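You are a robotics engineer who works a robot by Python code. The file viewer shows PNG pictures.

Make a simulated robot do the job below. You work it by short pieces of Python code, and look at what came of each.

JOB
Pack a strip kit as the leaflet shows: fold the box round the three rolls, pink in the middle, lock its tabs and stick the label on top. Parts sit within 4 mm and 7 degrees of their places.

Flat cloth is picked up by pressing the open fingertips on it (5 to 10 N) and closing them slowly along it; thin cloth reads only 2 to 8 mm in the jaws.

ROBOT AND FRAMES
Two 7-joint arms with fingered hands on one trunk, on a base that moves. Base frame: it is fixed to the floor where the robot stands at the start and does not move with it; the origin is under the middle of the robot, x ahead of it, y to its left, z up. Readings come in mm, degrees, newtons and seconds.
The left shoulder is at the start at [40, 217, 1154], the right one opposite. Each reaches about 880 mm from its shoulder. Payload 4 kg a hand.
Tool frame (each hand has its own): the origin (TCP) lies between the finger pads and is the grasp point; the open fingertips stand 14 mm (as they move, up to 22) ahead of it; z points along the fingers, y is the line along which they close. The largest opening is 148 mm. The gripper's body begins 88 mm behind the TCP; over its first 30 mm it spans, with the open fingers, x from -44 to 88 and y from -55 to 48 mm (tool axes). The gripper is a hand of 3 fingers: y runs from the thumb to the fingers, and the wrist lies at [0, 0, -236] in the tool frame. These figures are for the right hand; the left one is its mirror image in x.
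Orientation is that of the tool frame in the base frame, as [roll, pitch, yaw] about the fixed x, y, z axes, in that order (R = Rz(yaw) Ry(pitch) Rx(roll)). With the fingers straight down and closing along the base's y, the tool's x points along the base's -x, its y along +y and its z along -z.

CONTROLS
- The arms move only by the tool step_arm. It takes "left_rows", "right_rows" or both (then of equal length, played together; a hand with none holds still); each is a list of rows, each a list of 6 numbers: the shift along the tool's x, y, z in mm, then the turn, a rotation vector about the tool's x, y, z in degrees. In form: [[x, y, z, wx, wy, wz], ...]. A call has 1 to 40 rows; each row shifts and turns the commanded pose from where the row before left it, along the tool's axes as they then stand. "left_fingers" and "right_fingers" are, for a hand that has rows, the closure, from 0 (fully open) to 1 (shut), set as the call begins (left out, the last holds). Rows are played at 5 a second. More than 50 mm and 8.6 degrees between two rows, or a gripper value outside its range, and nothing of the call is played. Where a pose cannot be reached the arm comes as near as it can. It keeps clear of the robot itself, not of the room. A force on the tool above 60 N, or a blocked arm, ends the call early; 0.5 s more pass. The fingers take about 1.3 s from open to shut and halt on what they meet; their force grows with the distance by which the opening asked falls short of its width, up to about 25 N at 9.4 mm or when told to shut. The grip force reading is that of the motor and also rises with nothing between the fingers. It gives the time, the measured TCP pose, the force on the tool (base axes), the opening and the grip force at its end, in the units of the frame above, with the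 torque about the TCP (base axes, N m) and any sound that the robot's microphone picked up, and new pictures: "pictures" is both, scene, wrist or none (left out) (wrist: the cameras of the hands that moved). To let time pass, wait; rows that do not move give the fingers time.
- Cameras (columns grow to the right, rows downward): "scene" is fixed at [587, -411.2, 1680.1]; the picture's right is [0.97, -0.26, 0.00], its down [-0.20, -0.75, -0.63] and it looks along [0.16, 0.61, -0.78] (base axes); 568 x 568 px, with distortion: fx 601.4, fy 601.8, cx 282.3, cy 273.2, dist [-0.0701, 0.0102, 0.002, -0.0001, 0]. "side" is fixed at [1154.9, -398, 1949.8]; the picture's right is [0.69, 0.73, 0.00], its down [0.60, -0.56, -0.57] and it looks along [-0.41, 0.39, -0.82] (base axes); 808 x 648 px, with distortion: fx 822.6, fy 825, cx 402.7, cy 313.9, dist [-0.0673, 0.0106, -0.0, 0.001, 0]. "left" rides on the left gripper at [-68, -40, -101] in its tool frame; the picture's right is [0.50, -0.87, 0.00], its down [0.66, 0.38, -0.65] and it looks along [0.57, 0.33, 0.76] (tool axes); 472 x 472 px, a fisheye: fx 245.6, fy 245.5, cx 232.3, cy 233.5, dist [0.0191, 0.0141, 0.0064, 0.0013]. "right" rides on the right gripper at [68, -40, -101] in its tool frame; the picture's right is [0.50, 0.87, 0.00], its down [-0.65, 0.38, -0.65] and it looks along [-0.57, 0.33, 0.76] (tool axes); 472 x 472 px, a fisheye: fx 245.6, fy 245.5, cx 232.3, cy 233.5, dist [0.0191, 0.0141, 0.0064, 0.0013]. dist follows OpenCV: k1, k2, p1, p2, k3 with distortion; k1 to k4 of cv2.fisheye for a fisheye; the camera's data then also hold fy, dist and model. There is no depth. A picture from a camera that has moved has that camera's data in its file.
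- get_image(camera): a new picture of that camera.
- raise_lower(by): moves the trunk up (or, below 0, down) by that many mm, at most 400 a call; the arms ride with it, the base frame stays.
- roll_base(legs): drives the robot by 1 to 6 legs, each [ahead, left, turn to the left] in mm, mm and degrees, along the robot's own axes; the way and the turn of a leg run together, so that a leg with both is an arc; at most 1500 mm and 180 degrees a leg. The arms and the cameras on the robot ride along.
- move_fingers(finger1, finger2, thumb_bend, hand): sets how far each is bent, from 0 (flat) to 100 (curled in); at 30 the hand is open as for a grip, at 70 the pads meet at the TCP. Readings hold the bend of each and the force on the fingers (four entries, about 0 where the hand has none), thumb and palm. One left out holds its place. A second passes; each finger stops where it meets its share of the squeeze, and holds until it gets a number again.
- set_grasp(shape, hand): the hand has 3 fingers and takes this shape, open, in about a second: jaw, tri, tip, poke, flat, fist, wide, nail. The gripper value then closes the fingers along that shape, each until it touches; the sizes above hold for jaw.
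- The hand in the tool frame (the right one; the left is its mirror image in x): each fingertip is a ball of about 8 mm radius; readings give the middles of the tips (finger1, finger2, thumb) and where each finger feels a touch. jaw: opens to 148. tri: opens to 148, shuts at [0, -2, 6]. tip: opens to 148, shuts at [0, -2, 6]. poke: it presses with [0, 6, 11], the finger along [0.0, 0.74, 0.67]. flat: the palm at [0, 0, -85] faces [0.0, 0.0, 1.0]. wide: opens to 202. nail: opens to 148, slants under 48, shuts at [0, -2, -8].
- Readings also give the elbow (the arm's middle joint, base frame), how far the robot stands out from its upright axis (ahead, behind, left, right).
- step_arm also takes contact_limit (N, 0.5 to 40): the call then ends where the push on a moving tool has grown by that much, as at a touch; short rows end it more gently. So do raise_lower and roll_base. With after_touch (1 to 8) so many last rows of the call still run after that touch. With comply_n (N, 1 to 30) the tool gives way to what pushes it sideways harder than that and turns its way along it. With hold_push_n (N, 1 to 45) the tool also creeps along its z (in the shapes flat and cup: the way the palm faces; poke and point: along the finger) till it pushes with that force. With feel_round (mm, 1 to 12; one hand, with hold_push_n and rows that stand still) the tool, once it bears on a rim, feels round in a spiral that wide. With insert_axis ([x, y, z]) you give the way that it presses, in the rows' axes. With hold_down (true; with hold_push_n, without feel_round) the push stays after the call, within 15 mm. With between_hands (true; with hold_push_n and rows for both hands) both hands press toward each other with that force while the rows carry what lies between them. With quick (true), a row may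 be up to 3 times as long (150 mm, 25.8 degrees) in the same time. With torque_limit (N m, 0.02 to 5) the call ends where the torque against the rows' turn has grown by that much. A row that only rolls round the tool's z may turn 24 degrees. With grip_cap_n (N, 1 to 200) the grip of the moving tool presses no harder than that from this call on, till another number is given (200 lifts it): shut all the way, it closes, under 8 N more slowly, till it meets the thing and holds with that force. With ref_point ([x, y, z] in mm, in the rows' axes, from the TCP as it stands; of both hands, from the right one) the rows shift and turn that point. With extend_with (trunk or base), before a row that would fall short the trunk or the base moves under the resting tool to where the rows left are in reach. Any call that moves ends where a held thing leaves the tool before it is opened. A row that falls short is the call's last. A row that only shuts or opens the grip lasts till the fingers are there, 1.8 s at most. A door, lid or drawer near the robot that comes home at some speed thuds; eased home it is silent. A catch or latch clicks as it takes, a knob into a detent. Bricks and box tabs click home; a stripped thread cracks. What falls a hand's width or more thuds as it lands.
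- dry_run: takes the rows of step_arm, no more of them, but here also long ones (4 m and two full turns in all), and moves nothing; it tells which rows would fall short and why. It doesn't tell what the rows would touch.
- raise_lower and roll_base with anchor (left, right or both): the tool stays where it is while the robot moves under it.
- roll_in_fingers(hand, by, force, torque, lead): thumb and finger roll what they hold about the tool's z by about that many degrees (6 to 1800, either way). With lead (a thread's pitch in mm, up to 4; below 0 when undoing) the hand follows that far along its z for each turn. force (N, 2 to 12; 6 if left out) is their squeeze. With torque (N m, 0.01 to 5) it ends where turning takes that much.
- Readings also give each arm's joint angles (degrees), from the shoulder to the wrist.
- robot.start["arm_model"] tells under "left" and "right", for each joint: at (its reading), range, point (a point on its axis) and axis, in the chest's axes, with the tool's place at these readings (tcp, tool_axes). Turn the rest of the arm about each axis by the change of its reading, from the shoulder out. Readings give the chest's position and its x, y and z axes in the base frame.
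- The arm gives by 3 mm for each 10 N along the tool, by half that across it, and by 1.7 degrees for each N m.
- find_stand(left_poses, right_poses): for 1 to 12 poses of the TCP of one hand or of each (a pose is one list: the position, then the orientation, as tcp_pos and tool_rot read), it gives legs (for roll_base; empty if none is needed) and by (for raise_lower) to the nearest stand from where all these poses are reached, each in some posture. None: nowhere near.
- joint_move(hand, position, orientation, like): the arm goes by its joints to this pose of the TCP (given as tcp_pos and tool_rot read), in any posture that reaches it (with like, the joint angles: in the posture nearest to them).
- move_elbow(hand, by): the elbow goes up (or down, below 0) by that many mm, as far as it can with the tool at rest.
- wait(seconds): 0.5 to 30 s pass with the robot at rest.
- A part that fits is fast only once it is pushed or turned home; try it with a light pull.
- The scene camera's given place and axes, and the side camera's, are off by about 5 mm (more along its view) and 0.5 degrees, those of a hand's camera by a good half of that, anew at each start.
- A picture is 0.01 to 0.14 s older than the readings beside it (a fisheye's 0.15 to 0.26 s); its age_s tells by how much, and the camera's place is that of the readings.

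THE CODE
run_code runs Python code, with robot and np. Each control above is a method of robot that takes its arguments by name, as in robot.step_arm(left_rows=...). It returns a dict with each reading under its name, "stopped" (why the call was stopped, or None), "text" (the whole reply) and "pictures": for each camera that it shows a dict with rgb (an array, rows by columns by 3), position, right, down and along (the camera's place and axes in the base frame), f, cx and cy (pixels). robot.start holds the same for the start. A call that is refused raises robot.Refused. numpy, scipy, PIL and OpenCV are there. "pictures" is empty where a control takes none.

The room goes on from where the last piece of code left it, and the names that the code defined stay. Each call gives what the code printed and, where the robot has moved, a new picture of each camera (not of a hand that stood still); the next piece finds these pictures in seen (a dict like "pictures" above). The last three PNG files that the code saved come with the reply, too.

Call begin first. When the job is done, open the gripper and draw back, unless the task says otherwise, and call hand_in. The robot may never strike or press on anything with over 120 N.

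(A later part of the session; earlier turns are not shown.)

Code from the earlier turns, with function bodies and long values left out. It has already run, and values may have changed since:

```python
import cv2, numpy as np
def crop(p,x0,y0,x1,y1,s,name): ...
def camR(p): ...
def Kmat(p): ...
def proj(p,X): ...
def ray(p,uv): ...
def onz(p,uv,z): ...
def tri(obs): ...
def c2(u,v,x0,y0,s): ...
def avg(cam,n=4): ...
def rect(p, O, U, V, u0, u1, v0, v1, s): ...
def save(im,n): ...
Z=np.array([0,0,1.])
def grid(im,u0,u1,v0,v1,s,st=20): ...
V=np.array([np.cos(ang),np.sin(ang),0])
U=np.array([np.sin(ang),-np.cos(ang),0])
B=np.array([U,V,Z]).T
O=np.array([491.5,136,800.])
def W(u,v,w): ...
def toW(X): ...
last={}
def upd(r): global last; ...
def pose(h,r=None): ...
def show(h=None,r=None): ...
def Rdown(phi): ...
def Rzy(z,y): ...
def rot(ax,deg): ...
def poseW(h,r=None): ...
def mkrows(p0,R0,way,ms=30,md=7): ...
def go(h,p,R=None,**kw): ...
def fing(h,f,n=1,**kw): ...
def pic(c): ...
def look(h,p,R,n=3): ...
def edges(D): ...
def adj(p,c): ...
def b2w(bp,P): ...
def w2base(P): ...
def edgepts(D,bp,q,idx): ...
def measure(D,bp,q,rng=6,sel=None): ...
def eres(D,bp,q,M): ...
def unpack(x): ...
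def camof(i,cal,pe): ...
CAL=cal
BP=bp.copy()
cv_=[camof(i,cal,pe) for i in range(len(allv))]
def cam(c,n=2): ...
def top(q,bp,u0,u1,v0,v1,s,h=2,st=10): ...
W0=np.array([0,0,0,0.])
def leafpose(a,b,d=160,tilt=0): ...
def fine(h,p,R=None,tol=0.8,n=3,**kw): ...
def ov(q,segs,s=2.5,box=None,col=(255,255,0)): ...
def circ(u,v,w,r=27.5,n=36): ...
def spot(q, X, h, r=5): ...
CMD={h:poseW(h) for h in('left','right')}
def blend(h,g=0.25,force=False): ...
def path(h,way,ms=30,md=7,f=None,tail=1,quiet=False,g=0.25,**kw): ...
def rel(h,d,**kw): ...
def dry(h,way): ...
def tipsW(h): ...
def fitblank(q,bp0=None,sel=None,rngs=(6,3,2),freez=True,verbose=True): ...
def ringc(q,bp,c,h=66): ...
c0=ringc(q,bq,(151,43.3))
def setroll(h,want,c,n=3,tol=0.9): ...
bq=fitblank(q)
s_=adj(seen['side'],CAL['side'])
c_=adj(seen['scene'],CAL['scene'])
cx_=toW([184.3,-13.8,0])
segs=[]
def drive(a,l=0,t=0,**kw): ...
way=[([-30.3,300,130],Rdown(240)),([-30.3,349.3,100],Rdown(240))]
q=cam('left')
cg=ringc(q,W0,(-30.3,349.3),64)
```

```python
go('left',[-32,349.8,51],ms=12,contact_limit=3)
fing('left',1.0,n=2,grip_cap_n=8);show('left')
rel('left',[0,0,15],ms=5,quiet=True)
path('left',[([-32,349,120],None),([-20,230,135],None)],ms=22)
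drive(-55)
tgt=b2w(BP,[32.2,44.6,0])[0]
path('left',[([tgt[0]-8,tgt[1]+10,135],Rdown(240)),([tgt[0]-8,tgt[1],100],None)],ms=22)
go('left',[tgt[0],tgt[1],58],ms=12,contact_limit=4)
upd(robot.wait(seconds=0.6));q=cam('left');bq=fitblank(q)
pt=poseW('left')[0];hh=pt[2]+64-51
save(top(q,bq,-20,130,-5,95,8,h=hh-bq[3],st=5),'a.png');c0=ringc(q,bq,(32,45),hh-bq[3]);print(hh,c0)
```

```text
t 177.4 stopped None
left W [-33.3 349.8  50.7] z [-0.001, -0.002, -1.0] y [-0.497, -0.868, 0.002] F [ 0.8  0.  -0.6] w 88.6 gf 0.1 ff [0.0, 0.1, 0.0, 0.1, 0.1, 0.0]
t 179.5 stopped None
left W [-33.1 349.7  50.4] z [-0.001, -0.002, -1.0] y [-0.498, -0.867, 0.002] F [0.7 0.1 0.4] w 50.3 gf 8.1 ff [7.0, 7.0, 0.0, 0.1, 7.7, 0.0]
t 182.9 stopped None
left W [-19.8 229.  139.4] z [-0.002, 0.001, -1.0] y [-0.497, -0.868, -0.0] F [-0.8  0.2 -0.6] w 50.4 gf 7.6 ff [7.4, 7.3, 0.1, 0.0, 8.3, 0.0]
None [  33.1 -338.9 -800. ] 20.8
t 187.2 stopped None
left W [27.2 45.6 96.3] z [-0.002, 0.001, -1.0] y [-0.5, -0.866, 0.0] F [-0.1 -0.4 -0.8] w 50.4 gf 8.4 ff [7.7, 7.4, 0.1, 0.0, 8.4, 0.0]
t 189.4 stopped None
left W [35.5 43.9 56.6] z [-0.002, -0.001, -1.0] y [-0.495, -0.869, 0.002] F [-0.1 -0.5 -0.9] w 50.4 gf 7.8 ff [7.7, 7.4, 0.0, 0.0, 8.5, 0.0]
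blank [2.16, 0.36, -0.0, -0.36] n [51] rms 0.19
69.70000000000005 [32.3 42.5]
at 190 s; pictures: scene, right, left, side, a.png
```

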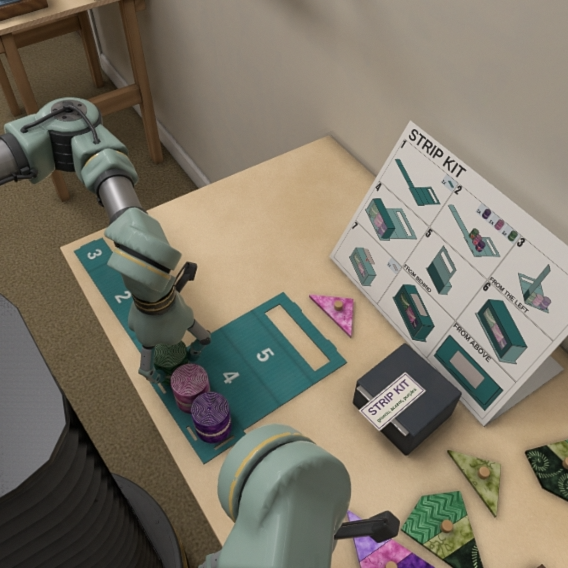

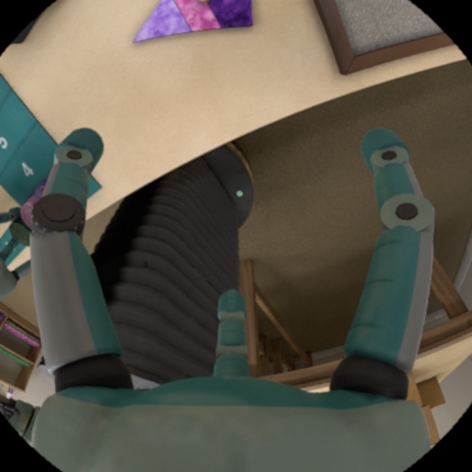

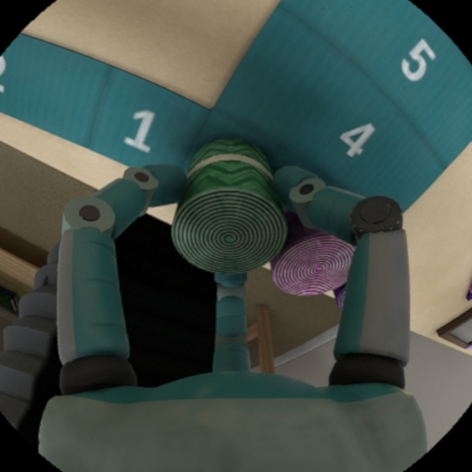

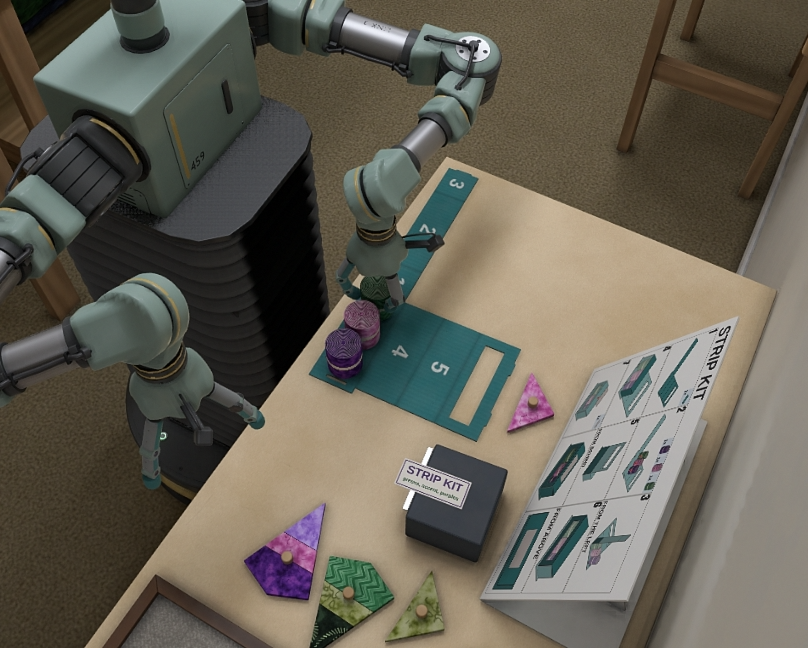

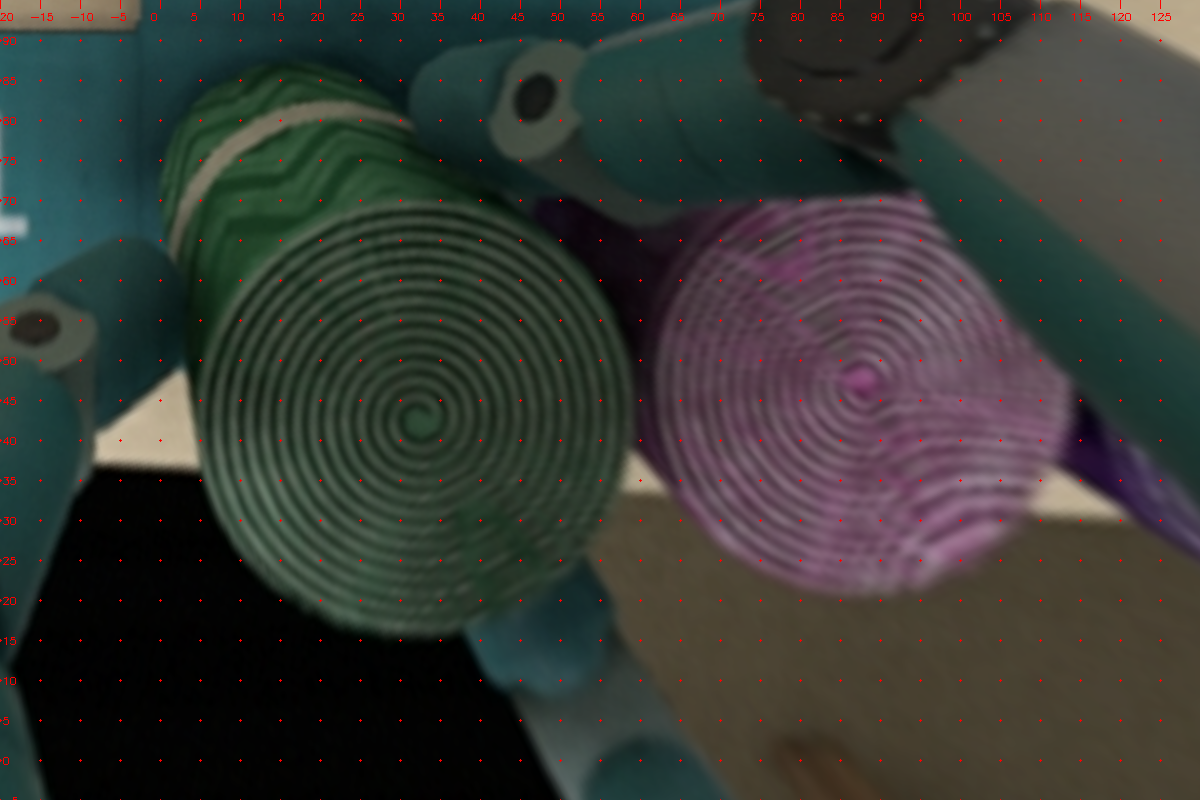

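```python
rel('left',[0,0,-4],g=0,quiet=True)
setroll('left',(32.4,44.6),c0)
fing('left',0.52,n=3);show('left')
rel('left',[0,0,55],ms=10)
go('left',[92,10,135],Rdown(210),f=0.0)
upd(robot.wait(seconds=0.6))
q=cam('left');bq=fitblank(q);print(ringc(q,bq,(32.5,44.6)),ringc(q,bq,(92.5,44.6)),ringc(q,bq,(152,44)))
save(top(q,bq,-20,210,-5,95,6,h=66,st=5),'a.png')
```

```text
t 192.9 stopped stopped in row 5 (left hand): the force on the tool changed by as much as was asked; the commanded pose now lies on the row's line, as far along as the tool got
left W [34.2 48.1 53. ] z [-0.001, -0.002, -1.0] y [-0.497, -0.868, 0.002] F [-1.3 -0.6  1. ] w 50.7 gf 8.1 ff [8.1, 7.7, 0.0, 0.0, 8.5, 0.0]
blank [1.84, -0.26, -0.03, 0.06] n [50] rms 0.18
roll [32.3 45.2] [-0.3, 0.41, 0.74]
t 195.1 stopped None
left W [34.3 48.1 52.7] z [-0.001, -0.002, -1.0] y [-0.497, -0.868, 0.002] F [ 0.8  0.3 -0.1] w 70.0 gf 0.0 ff [0.0, 0.1, 0.0, 0.0, 0.0, 0.1]
t 196.9 stopped None
left W [ 34.2  46.8 109. ] z [-0.001, -0.002, -1.0] y [-0.497, -0.868, 0.002] F [ 1.  -0.3  0.2] w 70.4 gf 0.2 ff [0.0, 0.0, 0.0, 0.0, 0.1, 0.0]
t 198.6 stopped None
left W [ 92.    8.4 135.2] z [0.003, -0.002, -1.0] y [-0.869, -0.495, -0.002] F [-0.9  0.1 -0.3] w 146.4 gf 0.0 ff [0.1, 0.0, 0.0, 0.0, 0.0, 0.0]
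blank [1.96, -1.01, 0.06, -0.17] n [63] rms 0.08
[32.2 45.4] [92.4 44.3] [153.3  44.1]
at 199 s; pictures: scene, left, side, a.png
```

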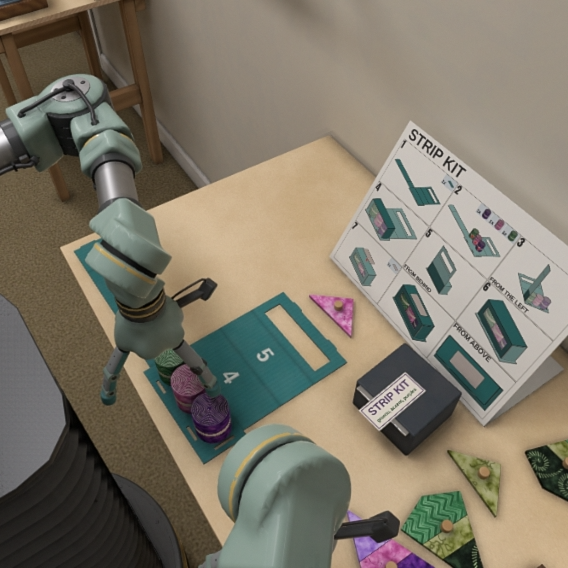

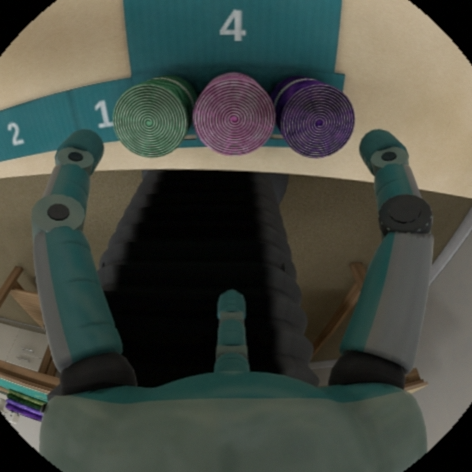

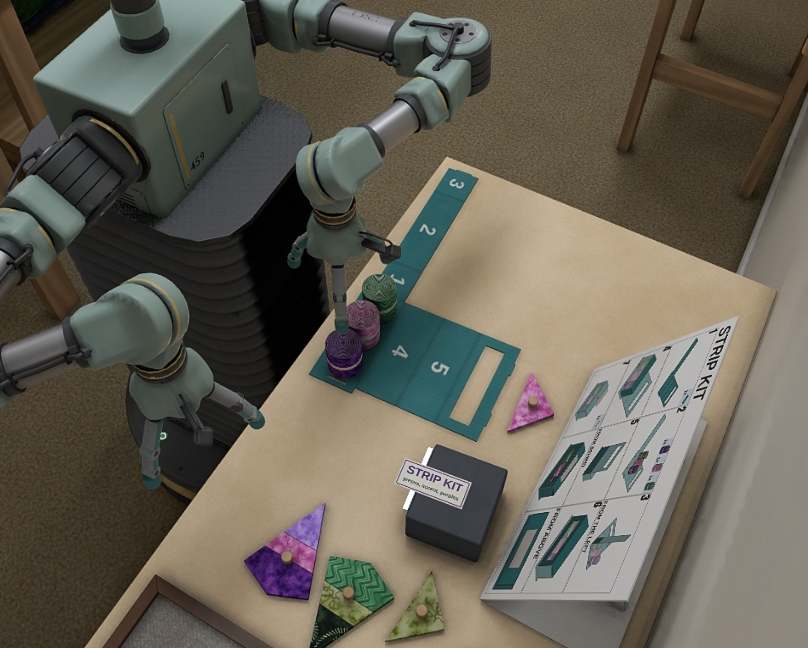

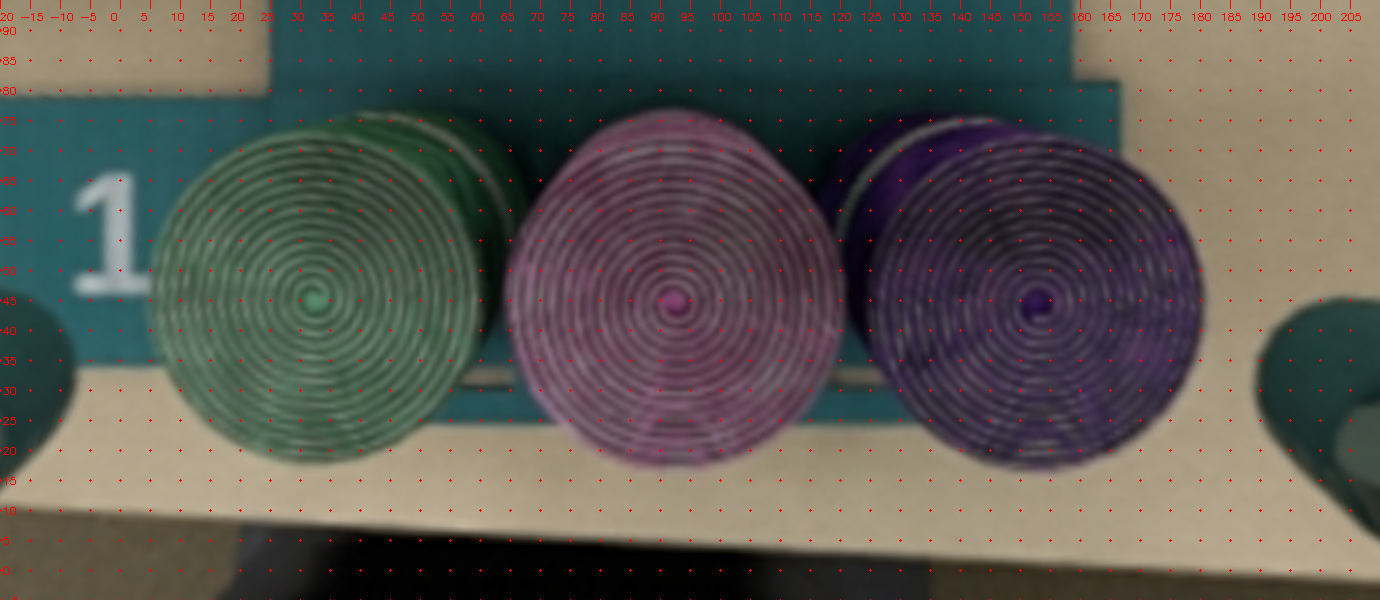

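```python
s_=cv_[-1]
for uv in [(447,157),(330,320),(200,494),(120,603),(776,291)]: print(toW(onz(s_,uv,799.8)))
q=cv_[0]
for uv in [(386/2.5,547/2.5),(600/2.5,523/2.5),(1170/2.5,481/2.5)]: print(toW(onz(q,uv,799.8)))
go('left',[-200,60,150],Rdown(210),f=1.0)
print(last['left_fingertips'])
go('right',[300,80,170],Rdown(0))
r=upd(robot.set_grasp(shape='poke',hand='right'));print(r['right_fingertips'],r['right_bend'])
s_=cam('side');c_=cam('scene')
def around(q,X,r=80,s=5):
    c=proj(q,w2base(X))[0].astype(int);H,Wd=q['rgb'].shape[:2]
    x0=int(np.clip(c[0]-r,0,Wd-2*r));y0=int(np.clip(c[1]-r,0,H-2*r))
    return cv2.resize(q['rgb'][y0:y0+2*r,x0:x0+2*r],None,fx=s,fy=s,interpolation=cv2.INTER_CUBIC)
save(np.hstack([around(s_,[300,80,220]),around(c_,[-200,60,200])]),'a.png')
```

```text
[-347.2   -1.8   -0.2]
[ 89.3 -19.8  -0.2]
[446.6 -42.1  -0.2]
[630.9 -52.3  -0.2]
[-309.5  648.9   -0.2]
[-349.1   -4.1   -0.2]
[-254.8   -9.2   -0.2]
[ 51.5 -26.3  -0.2]
t 202.7 stopped None
left W [-203.6   61.4  151.5] z [-0.002, 0.003, -1.0] y [-0.868, -0.497, -0.0] F [-0.1 -0.7 -0.3] w 58.9 gf 0.0 ff [0.1, 0.1, 0.0, 0.0, 0.0, 0.1]
[[-30.3, 18.4, 6.9], [30.1, 17.5, 5.4], [-0.1, -39.1, 6.7]]
t 205.5 stopped None
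right W [298.1  81.  170.3] z [0.002, 0.0, -1.0] y [1.0, 0.002, 0.002] F [-0.   0.5  0.2] w 147.9 gf 0.2 ff [0.0, 0.0, 0.0, 0.0, 0.0, 0.0]
[[15.3, 8.0, -29.9], [-14.4, 8.7, -31.8], [0.5, 2.0, 4.7]] [78.0, 78.0, 92.0]
at 207 s; pictures: scene, right, left, side, a.png
```

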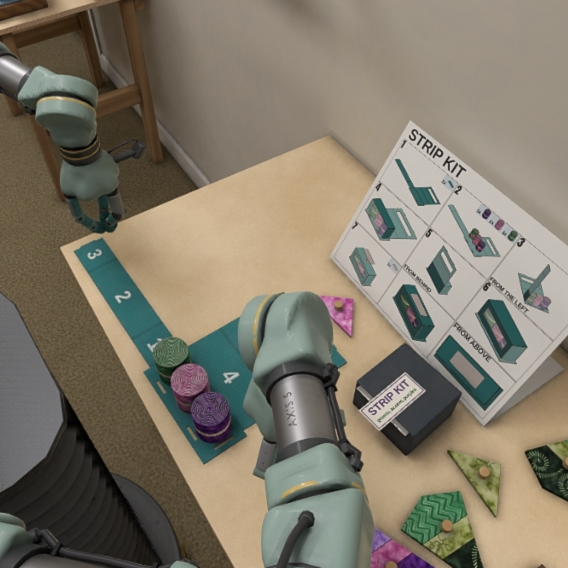

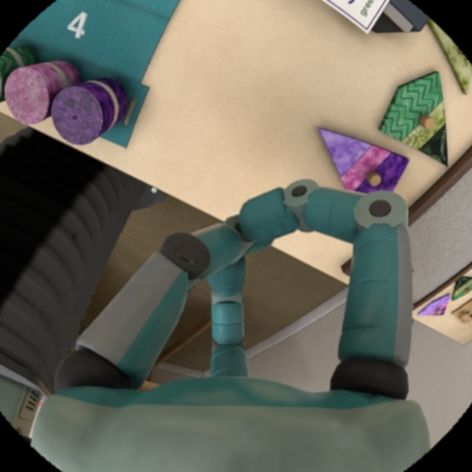

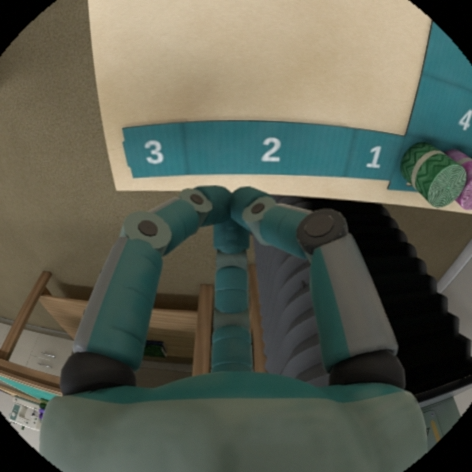

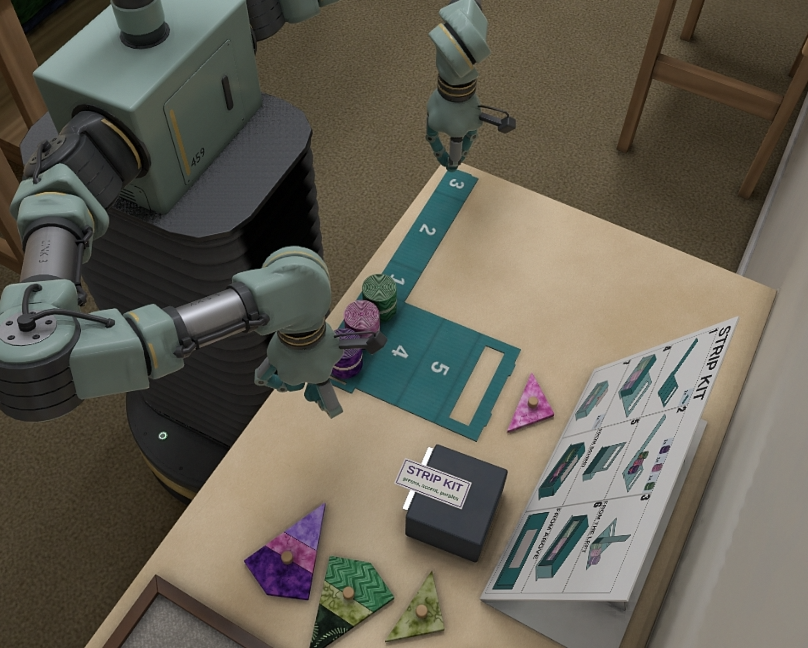

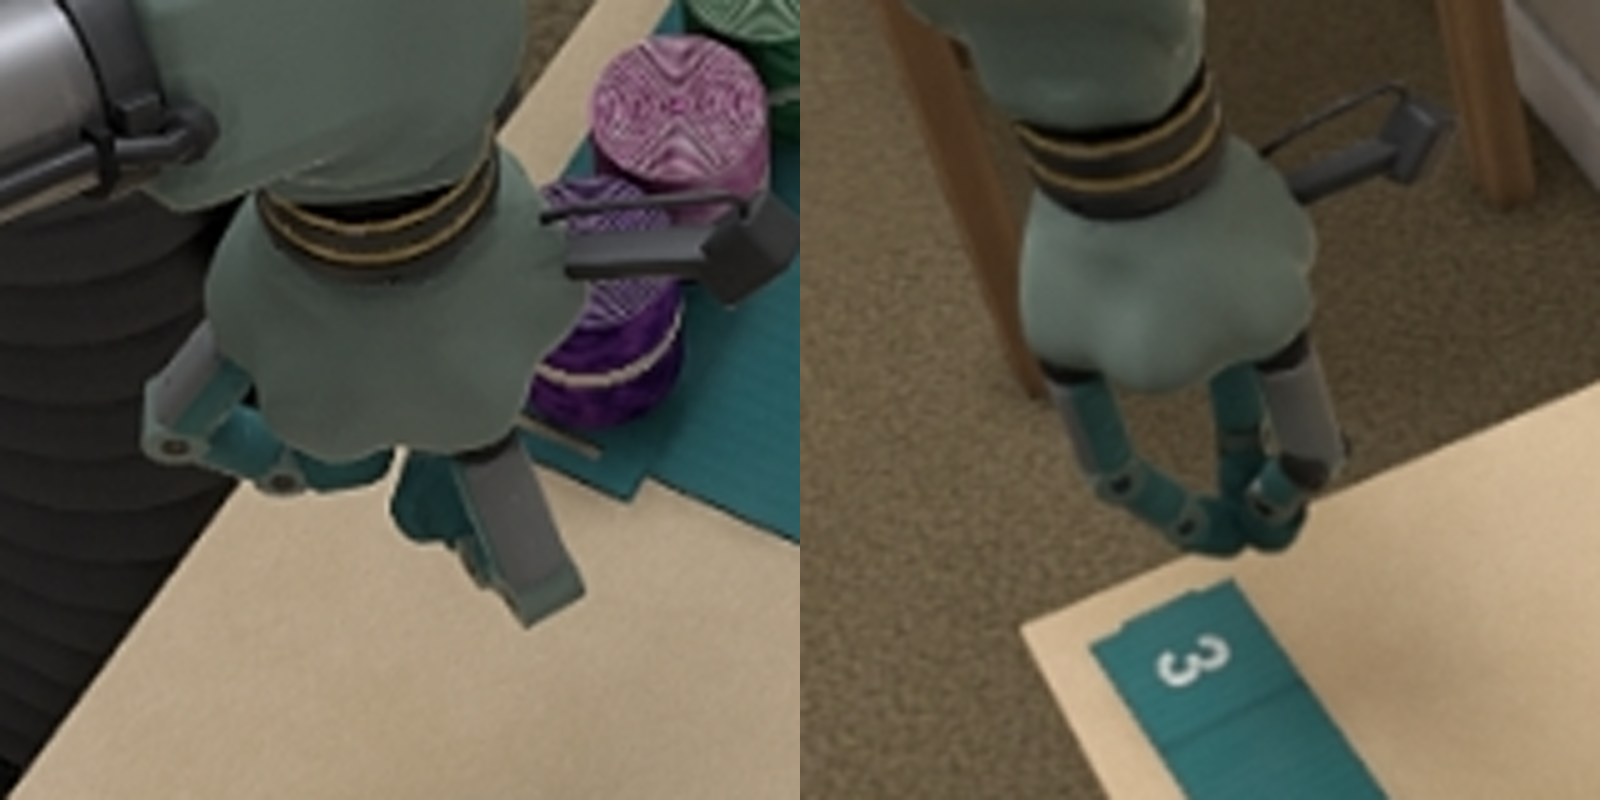

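```python
fing('left',1.0,n=2,grip_cap_n=10);print(last['left_fingertips'])
go('left',[-245,56,30],Rdown(210))
r=go('left',[-245,56,8],ms=1.5,contact_limit=2,tail=0)
print(tipsW('left'))
p0,R0=CMD['left'];pv=np.array([93.5,45,p0[2]])
way=[(pv+rot(Z,a)@(p0-pv),rot(Z,a)@R0) for a in (0,0,0.5,1,1.5,2)]
r=path('left',way,ms=3,hold_push_n=3)
print(last.get('left_mean force'))
b=fitblank([cam('side',1),cam('scene',1)],[1.4+1.6,0.2-3.2,2,-0.2])
```

```text
[[-6.3, 2.4, 7.1], [5.5, 2.6, 7.0], [-0.2, -5.5, 5.6]]
t 209.9 stopped None
left W [-246.    57.5   29. ] z [-0.002, 0.003, -1.0] y [-0.868, -0.497, -0.0] F [-0.2  0.1  0.1] w 0.0 gf 9.4 ff [0.0, 0.0, 0.0, 0.0, 0.0, 0.0]
t 212.2 stopped stopped in row 9 (left hand): the force on the tool changed by as much as was asked; the commanded pose now lies on the row's line, as far along as the tool got
left W [-243.6   56.3   18.2] z [-0.002, 0.003, -1.0] y [-0.868, -0.497, -0.0] F [-0.8  0.1  0.9] w 0.0 gf 9.8 ff [0.1, 0.0, 0.1, 0.0, 0.0, 0.1]
[[-248.8   60.6   11.1]
 [-243.2   50.8   10.8]
 [-238.9   59.3   12.6]]
t 213.8 stopped None
left W [-244.    45.1   18.7] z [-0.001, 0.005, -1.0] y [-0.849, -0.528, -0.002] F [0.1 1.4 3.5] w 0.0 gf 10.1 ff [0.1, 0.1, 0.0, 0.0, 0.1, 0.0]
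None
blank [1.71, 0.19, 0.07, 0.06] n [202, 123] rms 0.12
at 214 s; pictures: scene, left, side
```

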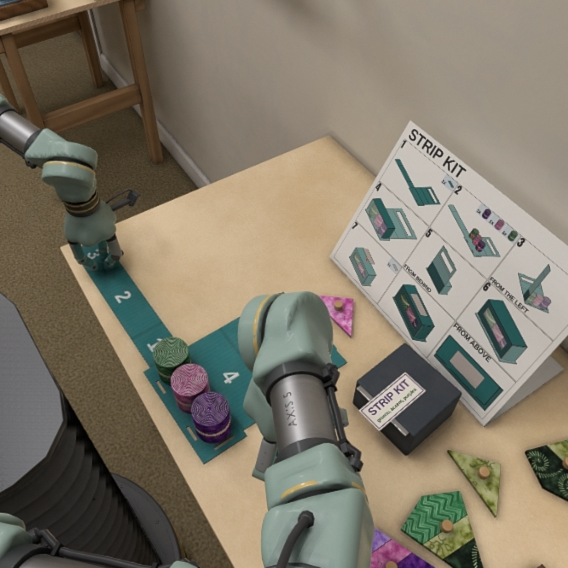

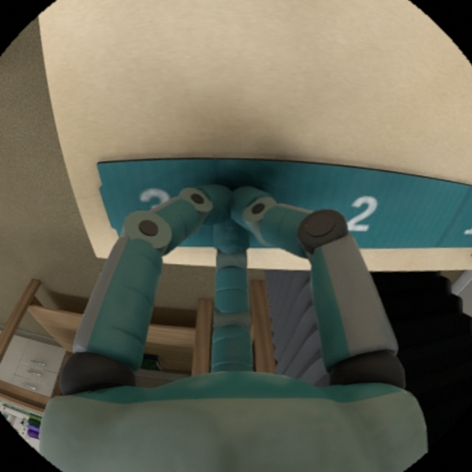

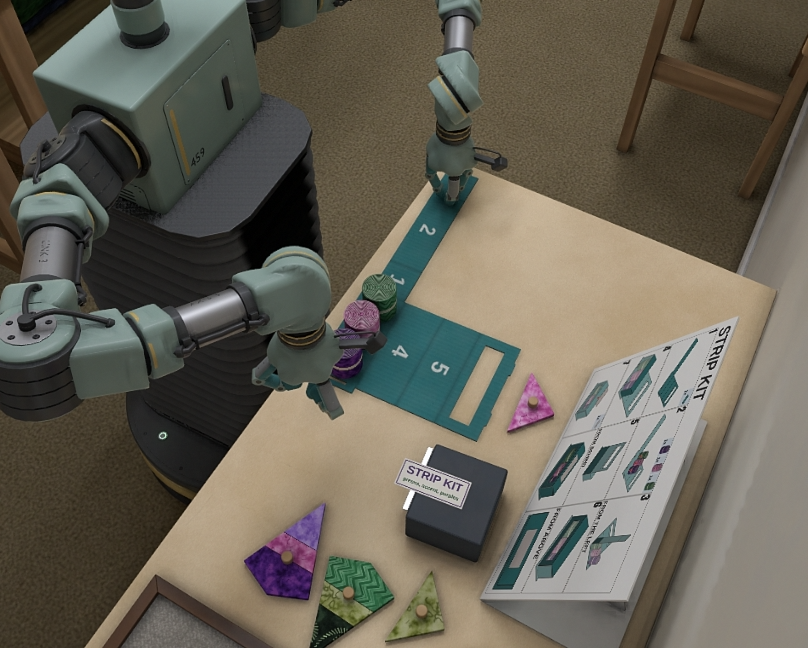

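```python
rel('left',[0,0,40],ms=15,quiet=True)
fing('left',0.0,n=2,grip_cap_n=200)
Rt=rot([1,0,0],5)@Rdown(270)   # thumb (behind) raised
mid=np.array([0,41,6.])
pt=np.array([-228,56,30.])-Rt@mid
print(dry('left',[(pt,Rt)]))
go('left',pt,Rt);print(tipsW('left'))
r=rel('left',[0,0,-28],ms=1.5,contact_limit=2,tail=0)
print(tipsW('left'))
p0,R0=CMD['left'];pv=np.array([93.5,45,p0[2]])
way=[(pv+rot(Z,a)@(p0-pv),rot(Z,a)@R0) for a in (0,0,0,0.5,1,1.5,2)]
r=path('left',way,ms=3,hold_push_n=4)
print(r.get('left_touch'))
b=fitblank([cam('side',1),cam('scene',1)],[1.4+.8,0.2-1.6,1,-0.2])
```

```text
every row is in reach
t 218.6 stopped None
left W [-228.1   96.5   39.3] z [0.002, 0.089, -0.996] y [-0.003, -0.996, -0.089] F [-0.3  0.6 -0.8] w 147.6 gf 0.1 ff [0.0, 0.0, 0.1, 0.0, 0.0, 0.1]
[[-299.6   55.6   29.2]
 [-157.4   55.5   30.6]
 [-227.9  179.1   40.7]]
t 222.1 stopped stopped in row 15 (left hand): the force on the tool changed by as much as was asked; the commanded pose now lies on the row's line, as far along as the tool got
left W [-228.2   96.7   18.9] z [0.002, 0.087, -0.996] y [-0.005, -0.996, -0.087] F [0.7 0.9 1.7] w 147.6 gf 0.1 ff [1.1, 0.9, 0.0, 0.0, 0.0, 0.0]
[[-299.6   56.     8.9]
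 [-157.5   55.6   10.2]
 [-227.8  179.3   20.2]]
t 224.2 stopped None
left W [-230.5   86.3   18.4] z [-0.003, 0.085, -0.996] y [0.03, -0.996, -0.085] F [0.5 2.5 3.2] w 147.7 gf 0.0 ff [1.8, 1.8, 0.0, 0.0, 0.0, 0.0]
[[-72.4, 42.1, 12.4], [71.2, 41.2, 13.2], None]
blank [2.48, -1.41, 0.77, 0.13] n [207, 127] rms 0.12
at 224 s; pictures: scene, left, side
```

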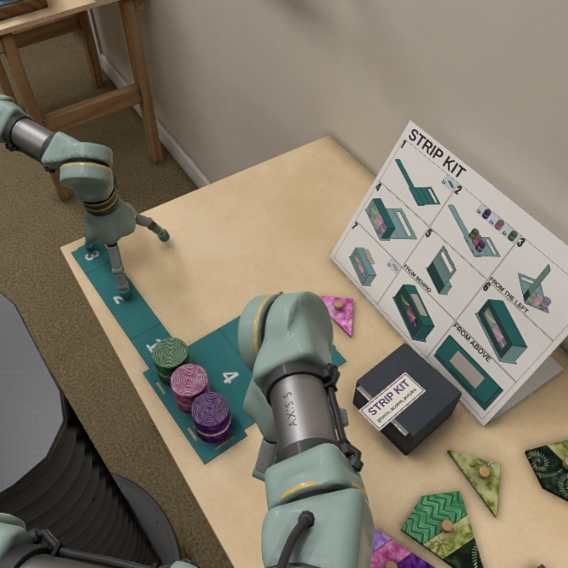

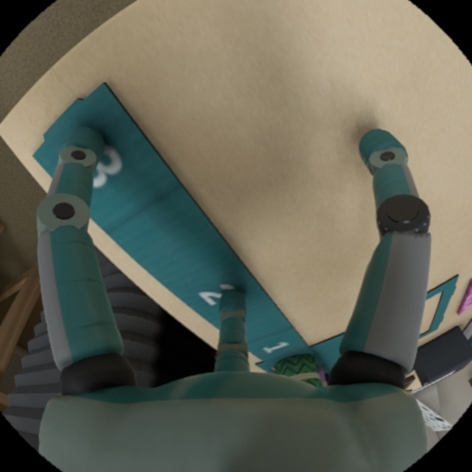

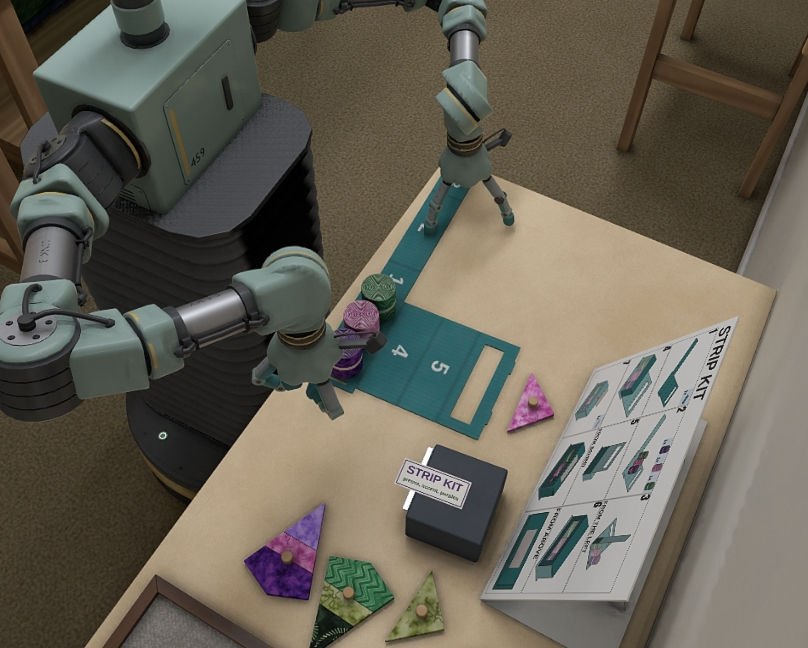

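```python
def swing(angs,F):
    p0,R0=CMD['left'];pv=np.array([93.5,45,p0[2]])
    way=[(pv+rot(Z,a)@(p0-pv),rot(Z,a)@R0) for a in angs]
    return path('left',way,ms=2,hold_push_n=F)
r=swing((0,0,0,0.5,1,1.5,2),6);print(tipsW('left'))
b=fitblank([cam('side',1),cam('scene',1)],[3.6,-4,2.3,-0.2],rngs=(8,4,2))
```

```text
t 226.8 stopped None
left W [-230.6   74.7   18.7] z [-0.002, 0.084, -0.996] y [0.066, -0.994, -0.084] F [0.4 3.3 6.3] w 147.7 gf 0.1 ff [4.3, 1.7, 0.0, 0.1, 0.0, 0.0]
[[-298.5   30.4    8.7]
 [-157.4   39.2    9.3]
 [-236.1  157.1   19.7]]
blank [4.11, -4.06, 1.89, 0.68] n [201, 132] rms 0.14
at 227 s; pictures: scene, left, side
```

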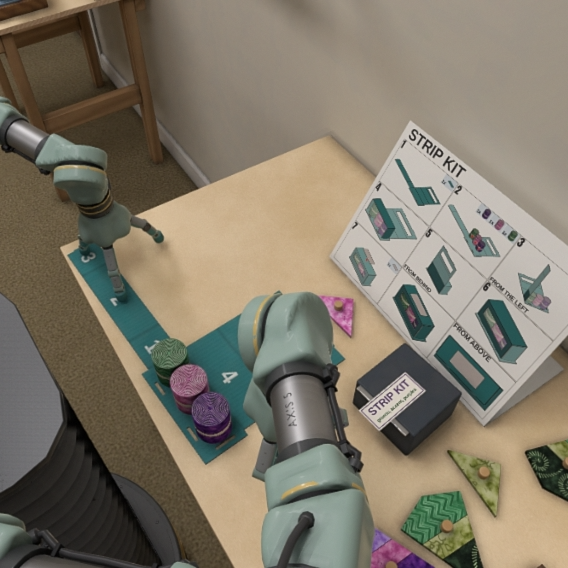

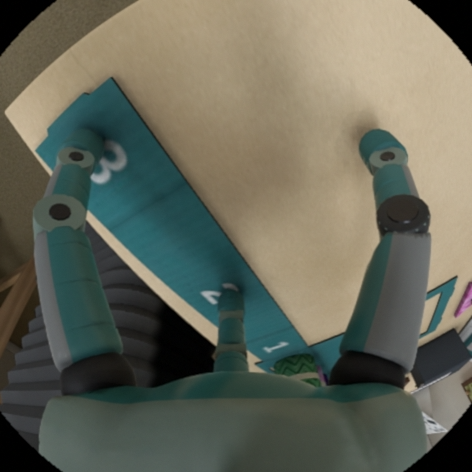

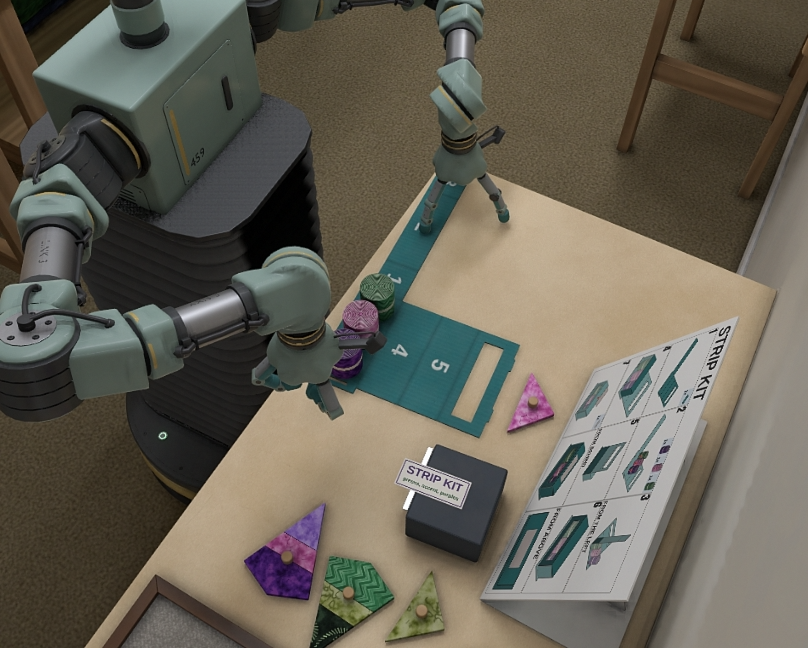

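```python
rel('left',[0,0,12],ms=6,quiet=True)
bcur=b.copy();bcur[3]=-0.2
Rt=rot(Z,2)@rot([0,1,0],-4)@rot([1,0,0],6)@Rdown(270)
f1=np.array([-71,41,6.])
pf=b2w(bcur,[-285,90,20])[0]
go('left',pf-Rt@f1,Rt);print(tipsW('left'))
r=rel('left',[0,0,-18],ms=1,contact_limit=1.5,tail=0);print(tipsW('left'))
r=swing((0,0.5,1,1.5,2,2.5,3),1.0);print(tipsW('left'))
b=fitblank([cam('side',1),cam('scene',1)],[5.5,-7,3.7,-0.2],rngs=(8,4,2))
```

```text
t 229.0 stopped None
left W [-215.2  117.6   32.9] z [0.064, 0.103, -0.993] y [0.042, -0.994, -0.101] F [ 0.2 -0.1 -0.3] w 147.7 gf 0.0 ff [0.0, 0.0, 0.1, 0.0, 0.0, 0.1]
[[-283.7   75.6   17.7]
 [-142.7   79.9   27.4]
 [-218.4  200.1   35.3]]
t 232.4 stopped stopped in row 15 (left hand): the force on the tool changed by as much as was asked; the commanded pose now lies on the row's line, as far along as the tool got
left W [-215.5  118.6   21.1] z [0.062, 0.102, -0.993] y [0.045, -0.994, -0.099] F [0.5 0.  0.2] w 147.2 gf 0.0 ff [0.7, 0.1, 0.0, 0.0, 0.1, 0.1]
[[-283.8   75.8    7.3]
 [-142.9   81.2   15.6]
 [-218.9  201.1   23.4]]
t 235.7 stopped None
left W [-219.9  103.    22.4] z [0.058, 0.108, -0.992] y [0.095, -0.99, -0.103] F [0.1 0.2 2.1] w 147.6 gf 0.0 ff [2.5, 0.0, 0.0, 0.0, 0.0, 0.0]
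[[-285.7   55.7    7. ]
 [-145.5   69.3   16.8]
 [-227.5  185.2   25. ]]
blank [5.67, -8.46, 3.58, 0.06] n [171, 124] rms 0.15
at 236 s; pictures: scene, left, side
```

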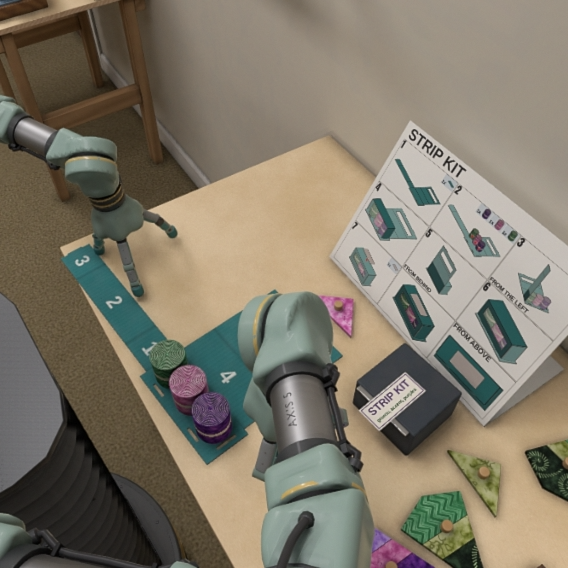

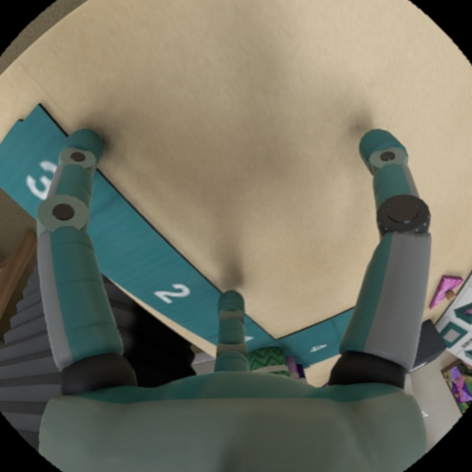

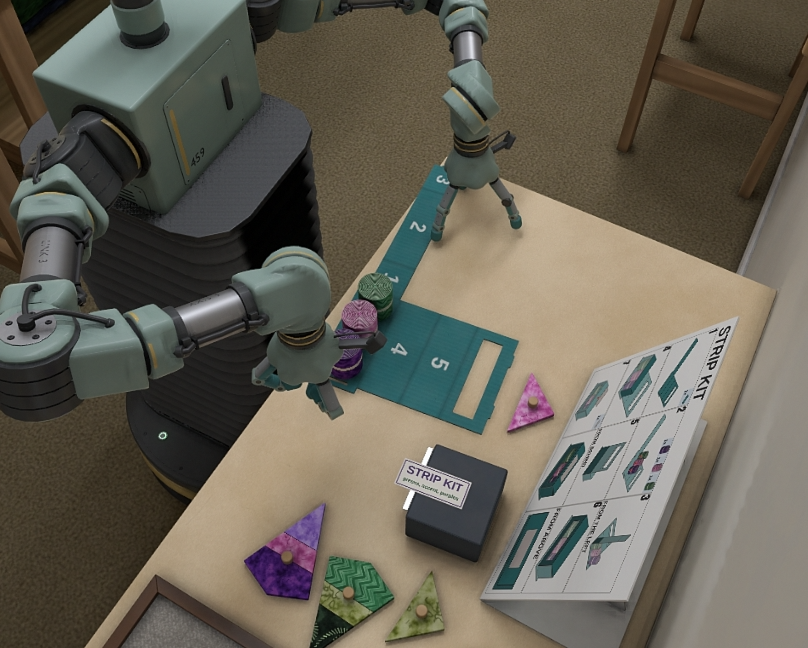

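```python
r=swing((0,0.5,1,1.5,2,2.5,2.8),1.0);print(tipsW('left'))
path('left',[(CMD['left'][0]+[0,4,3],None),(CMD['left'][0]+[0,4,110],None)])
upd(robot.wait(seconds=0.6))
b=fitblank([cam('side',1),cam('scene',1),cam('left',1)],[8.5,-14,6,-0.2],rngs=(8,4,2))
print(b2w(b,[[-300,13.3,0],[0,0,0],[196,0,0]]))
```

```text
t 238.5 stopped None
left W [-222.    87.2   21.6] z [0.051, 0.113, -0.992] y [0.142, -0.984, -0.104] F [0.3 0.4 1. ] w 147.6 gf 0.0 ff [1.4, 0.0, 0.0, 0.0, 0.0, 0.1]
[[-285.9   37.5    7.4]
 [-146.1   57.1   15.9]
 [-233.5  169.    24.3]]
t 240.1 stopped None
left W [-224.2   89.4  134.1] z [0.053, 0.113, -0.992] y [0.142, -0.984, -0.104] F [-0.6  0.2  0.1] w 147.9 gf 0.0 ff [0.0, 0.0, 0.0, 0.0, 0.1, 0.0]
blank [8.58, -14.62, 5.91, 0.05] n [188, 123, 144] rms 0.34
[[-291.2  -32.3    0.1]
 [   8.6  -14.6    0.1]
 [ 203.5    5.6    0.1]]
at 241 s; pictures: scene, left, side
```

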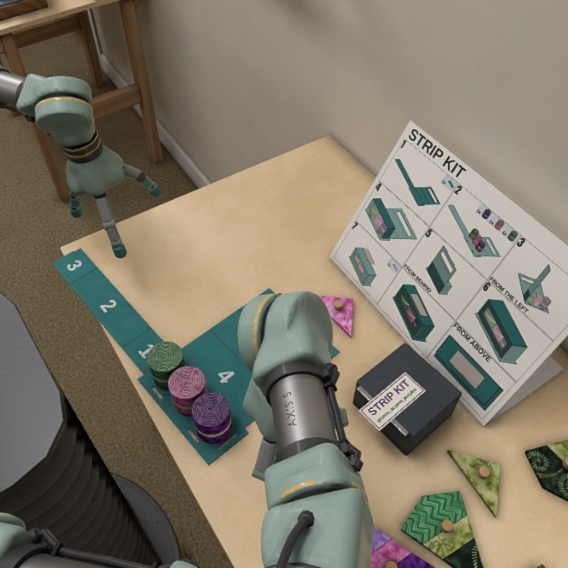

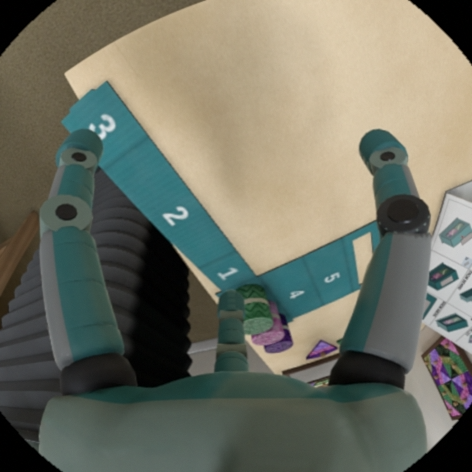

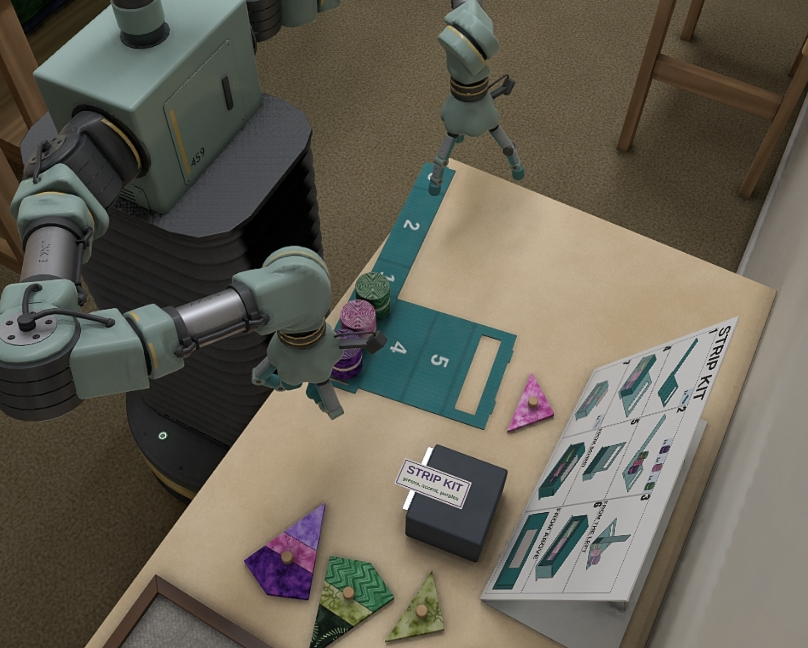

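```python
O_T,B_T=O.copy(),B.copy()
def reframe(b):
    global O,B,U,V,BP
    old={h:(W(*CMD[h][0]),B@CMD[h][1]) for h in CMD}
    O=W(b[0],b[1],0);B=B@rot(Z,b[2]);U,V=B[:,0].copy(),B[:,1].copy();BP=np.array([0,0,0,-0.2])
    for h in CMD: CMD[h]=(toW(old[h][0]),B.T@old[h][1])
def T2W(P): return np.array([toW(O_T+B_T@np.array(p,float)) for p in np.atleast_2d(P)])
reframe(b)
print('table edge',T2W([[-348,-3.5,0],[0,-21,0],[200,-31,0],[450,-43,0]]))
go('left',[-230,90,170],Rdown(210))
go('right',[330,120,190],Rdown(330))
def goto_base(u,v,hd=None):
    x,y,h0=last['robot x, y, heading'];hd=np.degrees(np.arctan2(V[1],V[0])) if hd is None else hd
    d=W(u,v,0)[:2]-[x,y];a=np.radians(h0)
    legs=[[float(d@[np.cos(a),np.sin(a)]),float(d@[-np.sin(a),np.cos(a)]),0]]
    if abs(hd-h0)>1: legs.append([0,0,float(hd-h0)])
    r=upd(robot.roll_base(legs=legs));upd(robot.wait(seconds=0.5))
    for h in CMD: blend(h,force=True)
    print(r['stopped'],toW(last['robot x, y, heading'][:2]+[0]),last['robot x, y, heading'][2])
goto_base(-10,-530);show()
R0s=Rzy([0,1,0],[0,0,-1])
def strip_pt(t1,t2,s):
    # point at s along panel 2, hinge 1 at u=0,w=1
    d1=rot([0,1,0],t1)@np.array([-1,0,0.]);d2=rot([0,1,0],t1+t2)@np.array([-1,0,0.])
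    return np.array([0,0,1.])+70*d1+s*d2
way=[([-300,-60,150],Rdown(210)),([-300,-60,60],R0s),([-300,-60,1],R0s),([-300,17,1],R0s)]
way+=[(strip_pt(t,0,123)+[0,17,0],rot([0,1,0],t)@R0s) for t in (30,60,90)]
way+=[(strip_pt(90,t,123)+[0,17,0],rot([0,1,0],90+t)@R0s) for t in (30,60,90)]
print(dry('left',way))
```

```text
table edge [[-353.5   47.8    0. ]
 [  -9.2   -5.5    0. ]
 [ 188.7  -36.     0. ]
 [ 436.1  -73.7    0. ]]
t 243.2 stopped None
left W [-229.3   88.6  167.9] z [0.004, 0.0, -1.0] y [-0.864, -0.504, -0.003] F [-0.4  0.5 -0.3] w 147.9 gf 0.1 ff [0.0, 0.0, 0.0, 0.1, 0.1, 0.1]
t 244.5 stopped None
right W [326.6 122.5 189.6] z [0.004, -0.0, -1.0] y [0.865, -0.502, 0.003] F [ 0.1  0.7 -0.3] w 0.0 gf 0.0 ff [0.0, 0.0, 0.0, 0.1, 0.0, 0.1]
None [ -10.4 -534.9 -800. ] 26.3
t 247.7 stopped None
left W [-271.9 -143.2  167.7] z [0.005, 0.002, -1.0] y [-0.806, -0.592, -0.005] F [ 0.1 -0.5 -0.3] w 147.9 gf 0.1 ff [0.0, 0.0, 0.1, 0.1, 0.0, 0.1]
right W [279.2 -54.7 189.4] z [0.008, 0.0, -1.0] y [0.913, -0.409, 0.007] F [-0.3 -0.4  0.8] w 0.0 gf 0.1 ff [0.0, 0.1, 0.1, 0.1, 0.0, 0.0]
left hand would fall short: row 3, 4, 5, 6, 7, 8, 9, 10, 11, 12 (row 3: joint 5 at its end (1 is at the shoulder); short by 10.0 mm and 11.0 degrees; another posture of the arm reaches the last pose; with extend_with the robot looks for a place from which the rows are in reach)
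at 248 s; pictures: scene, right, left, side
```

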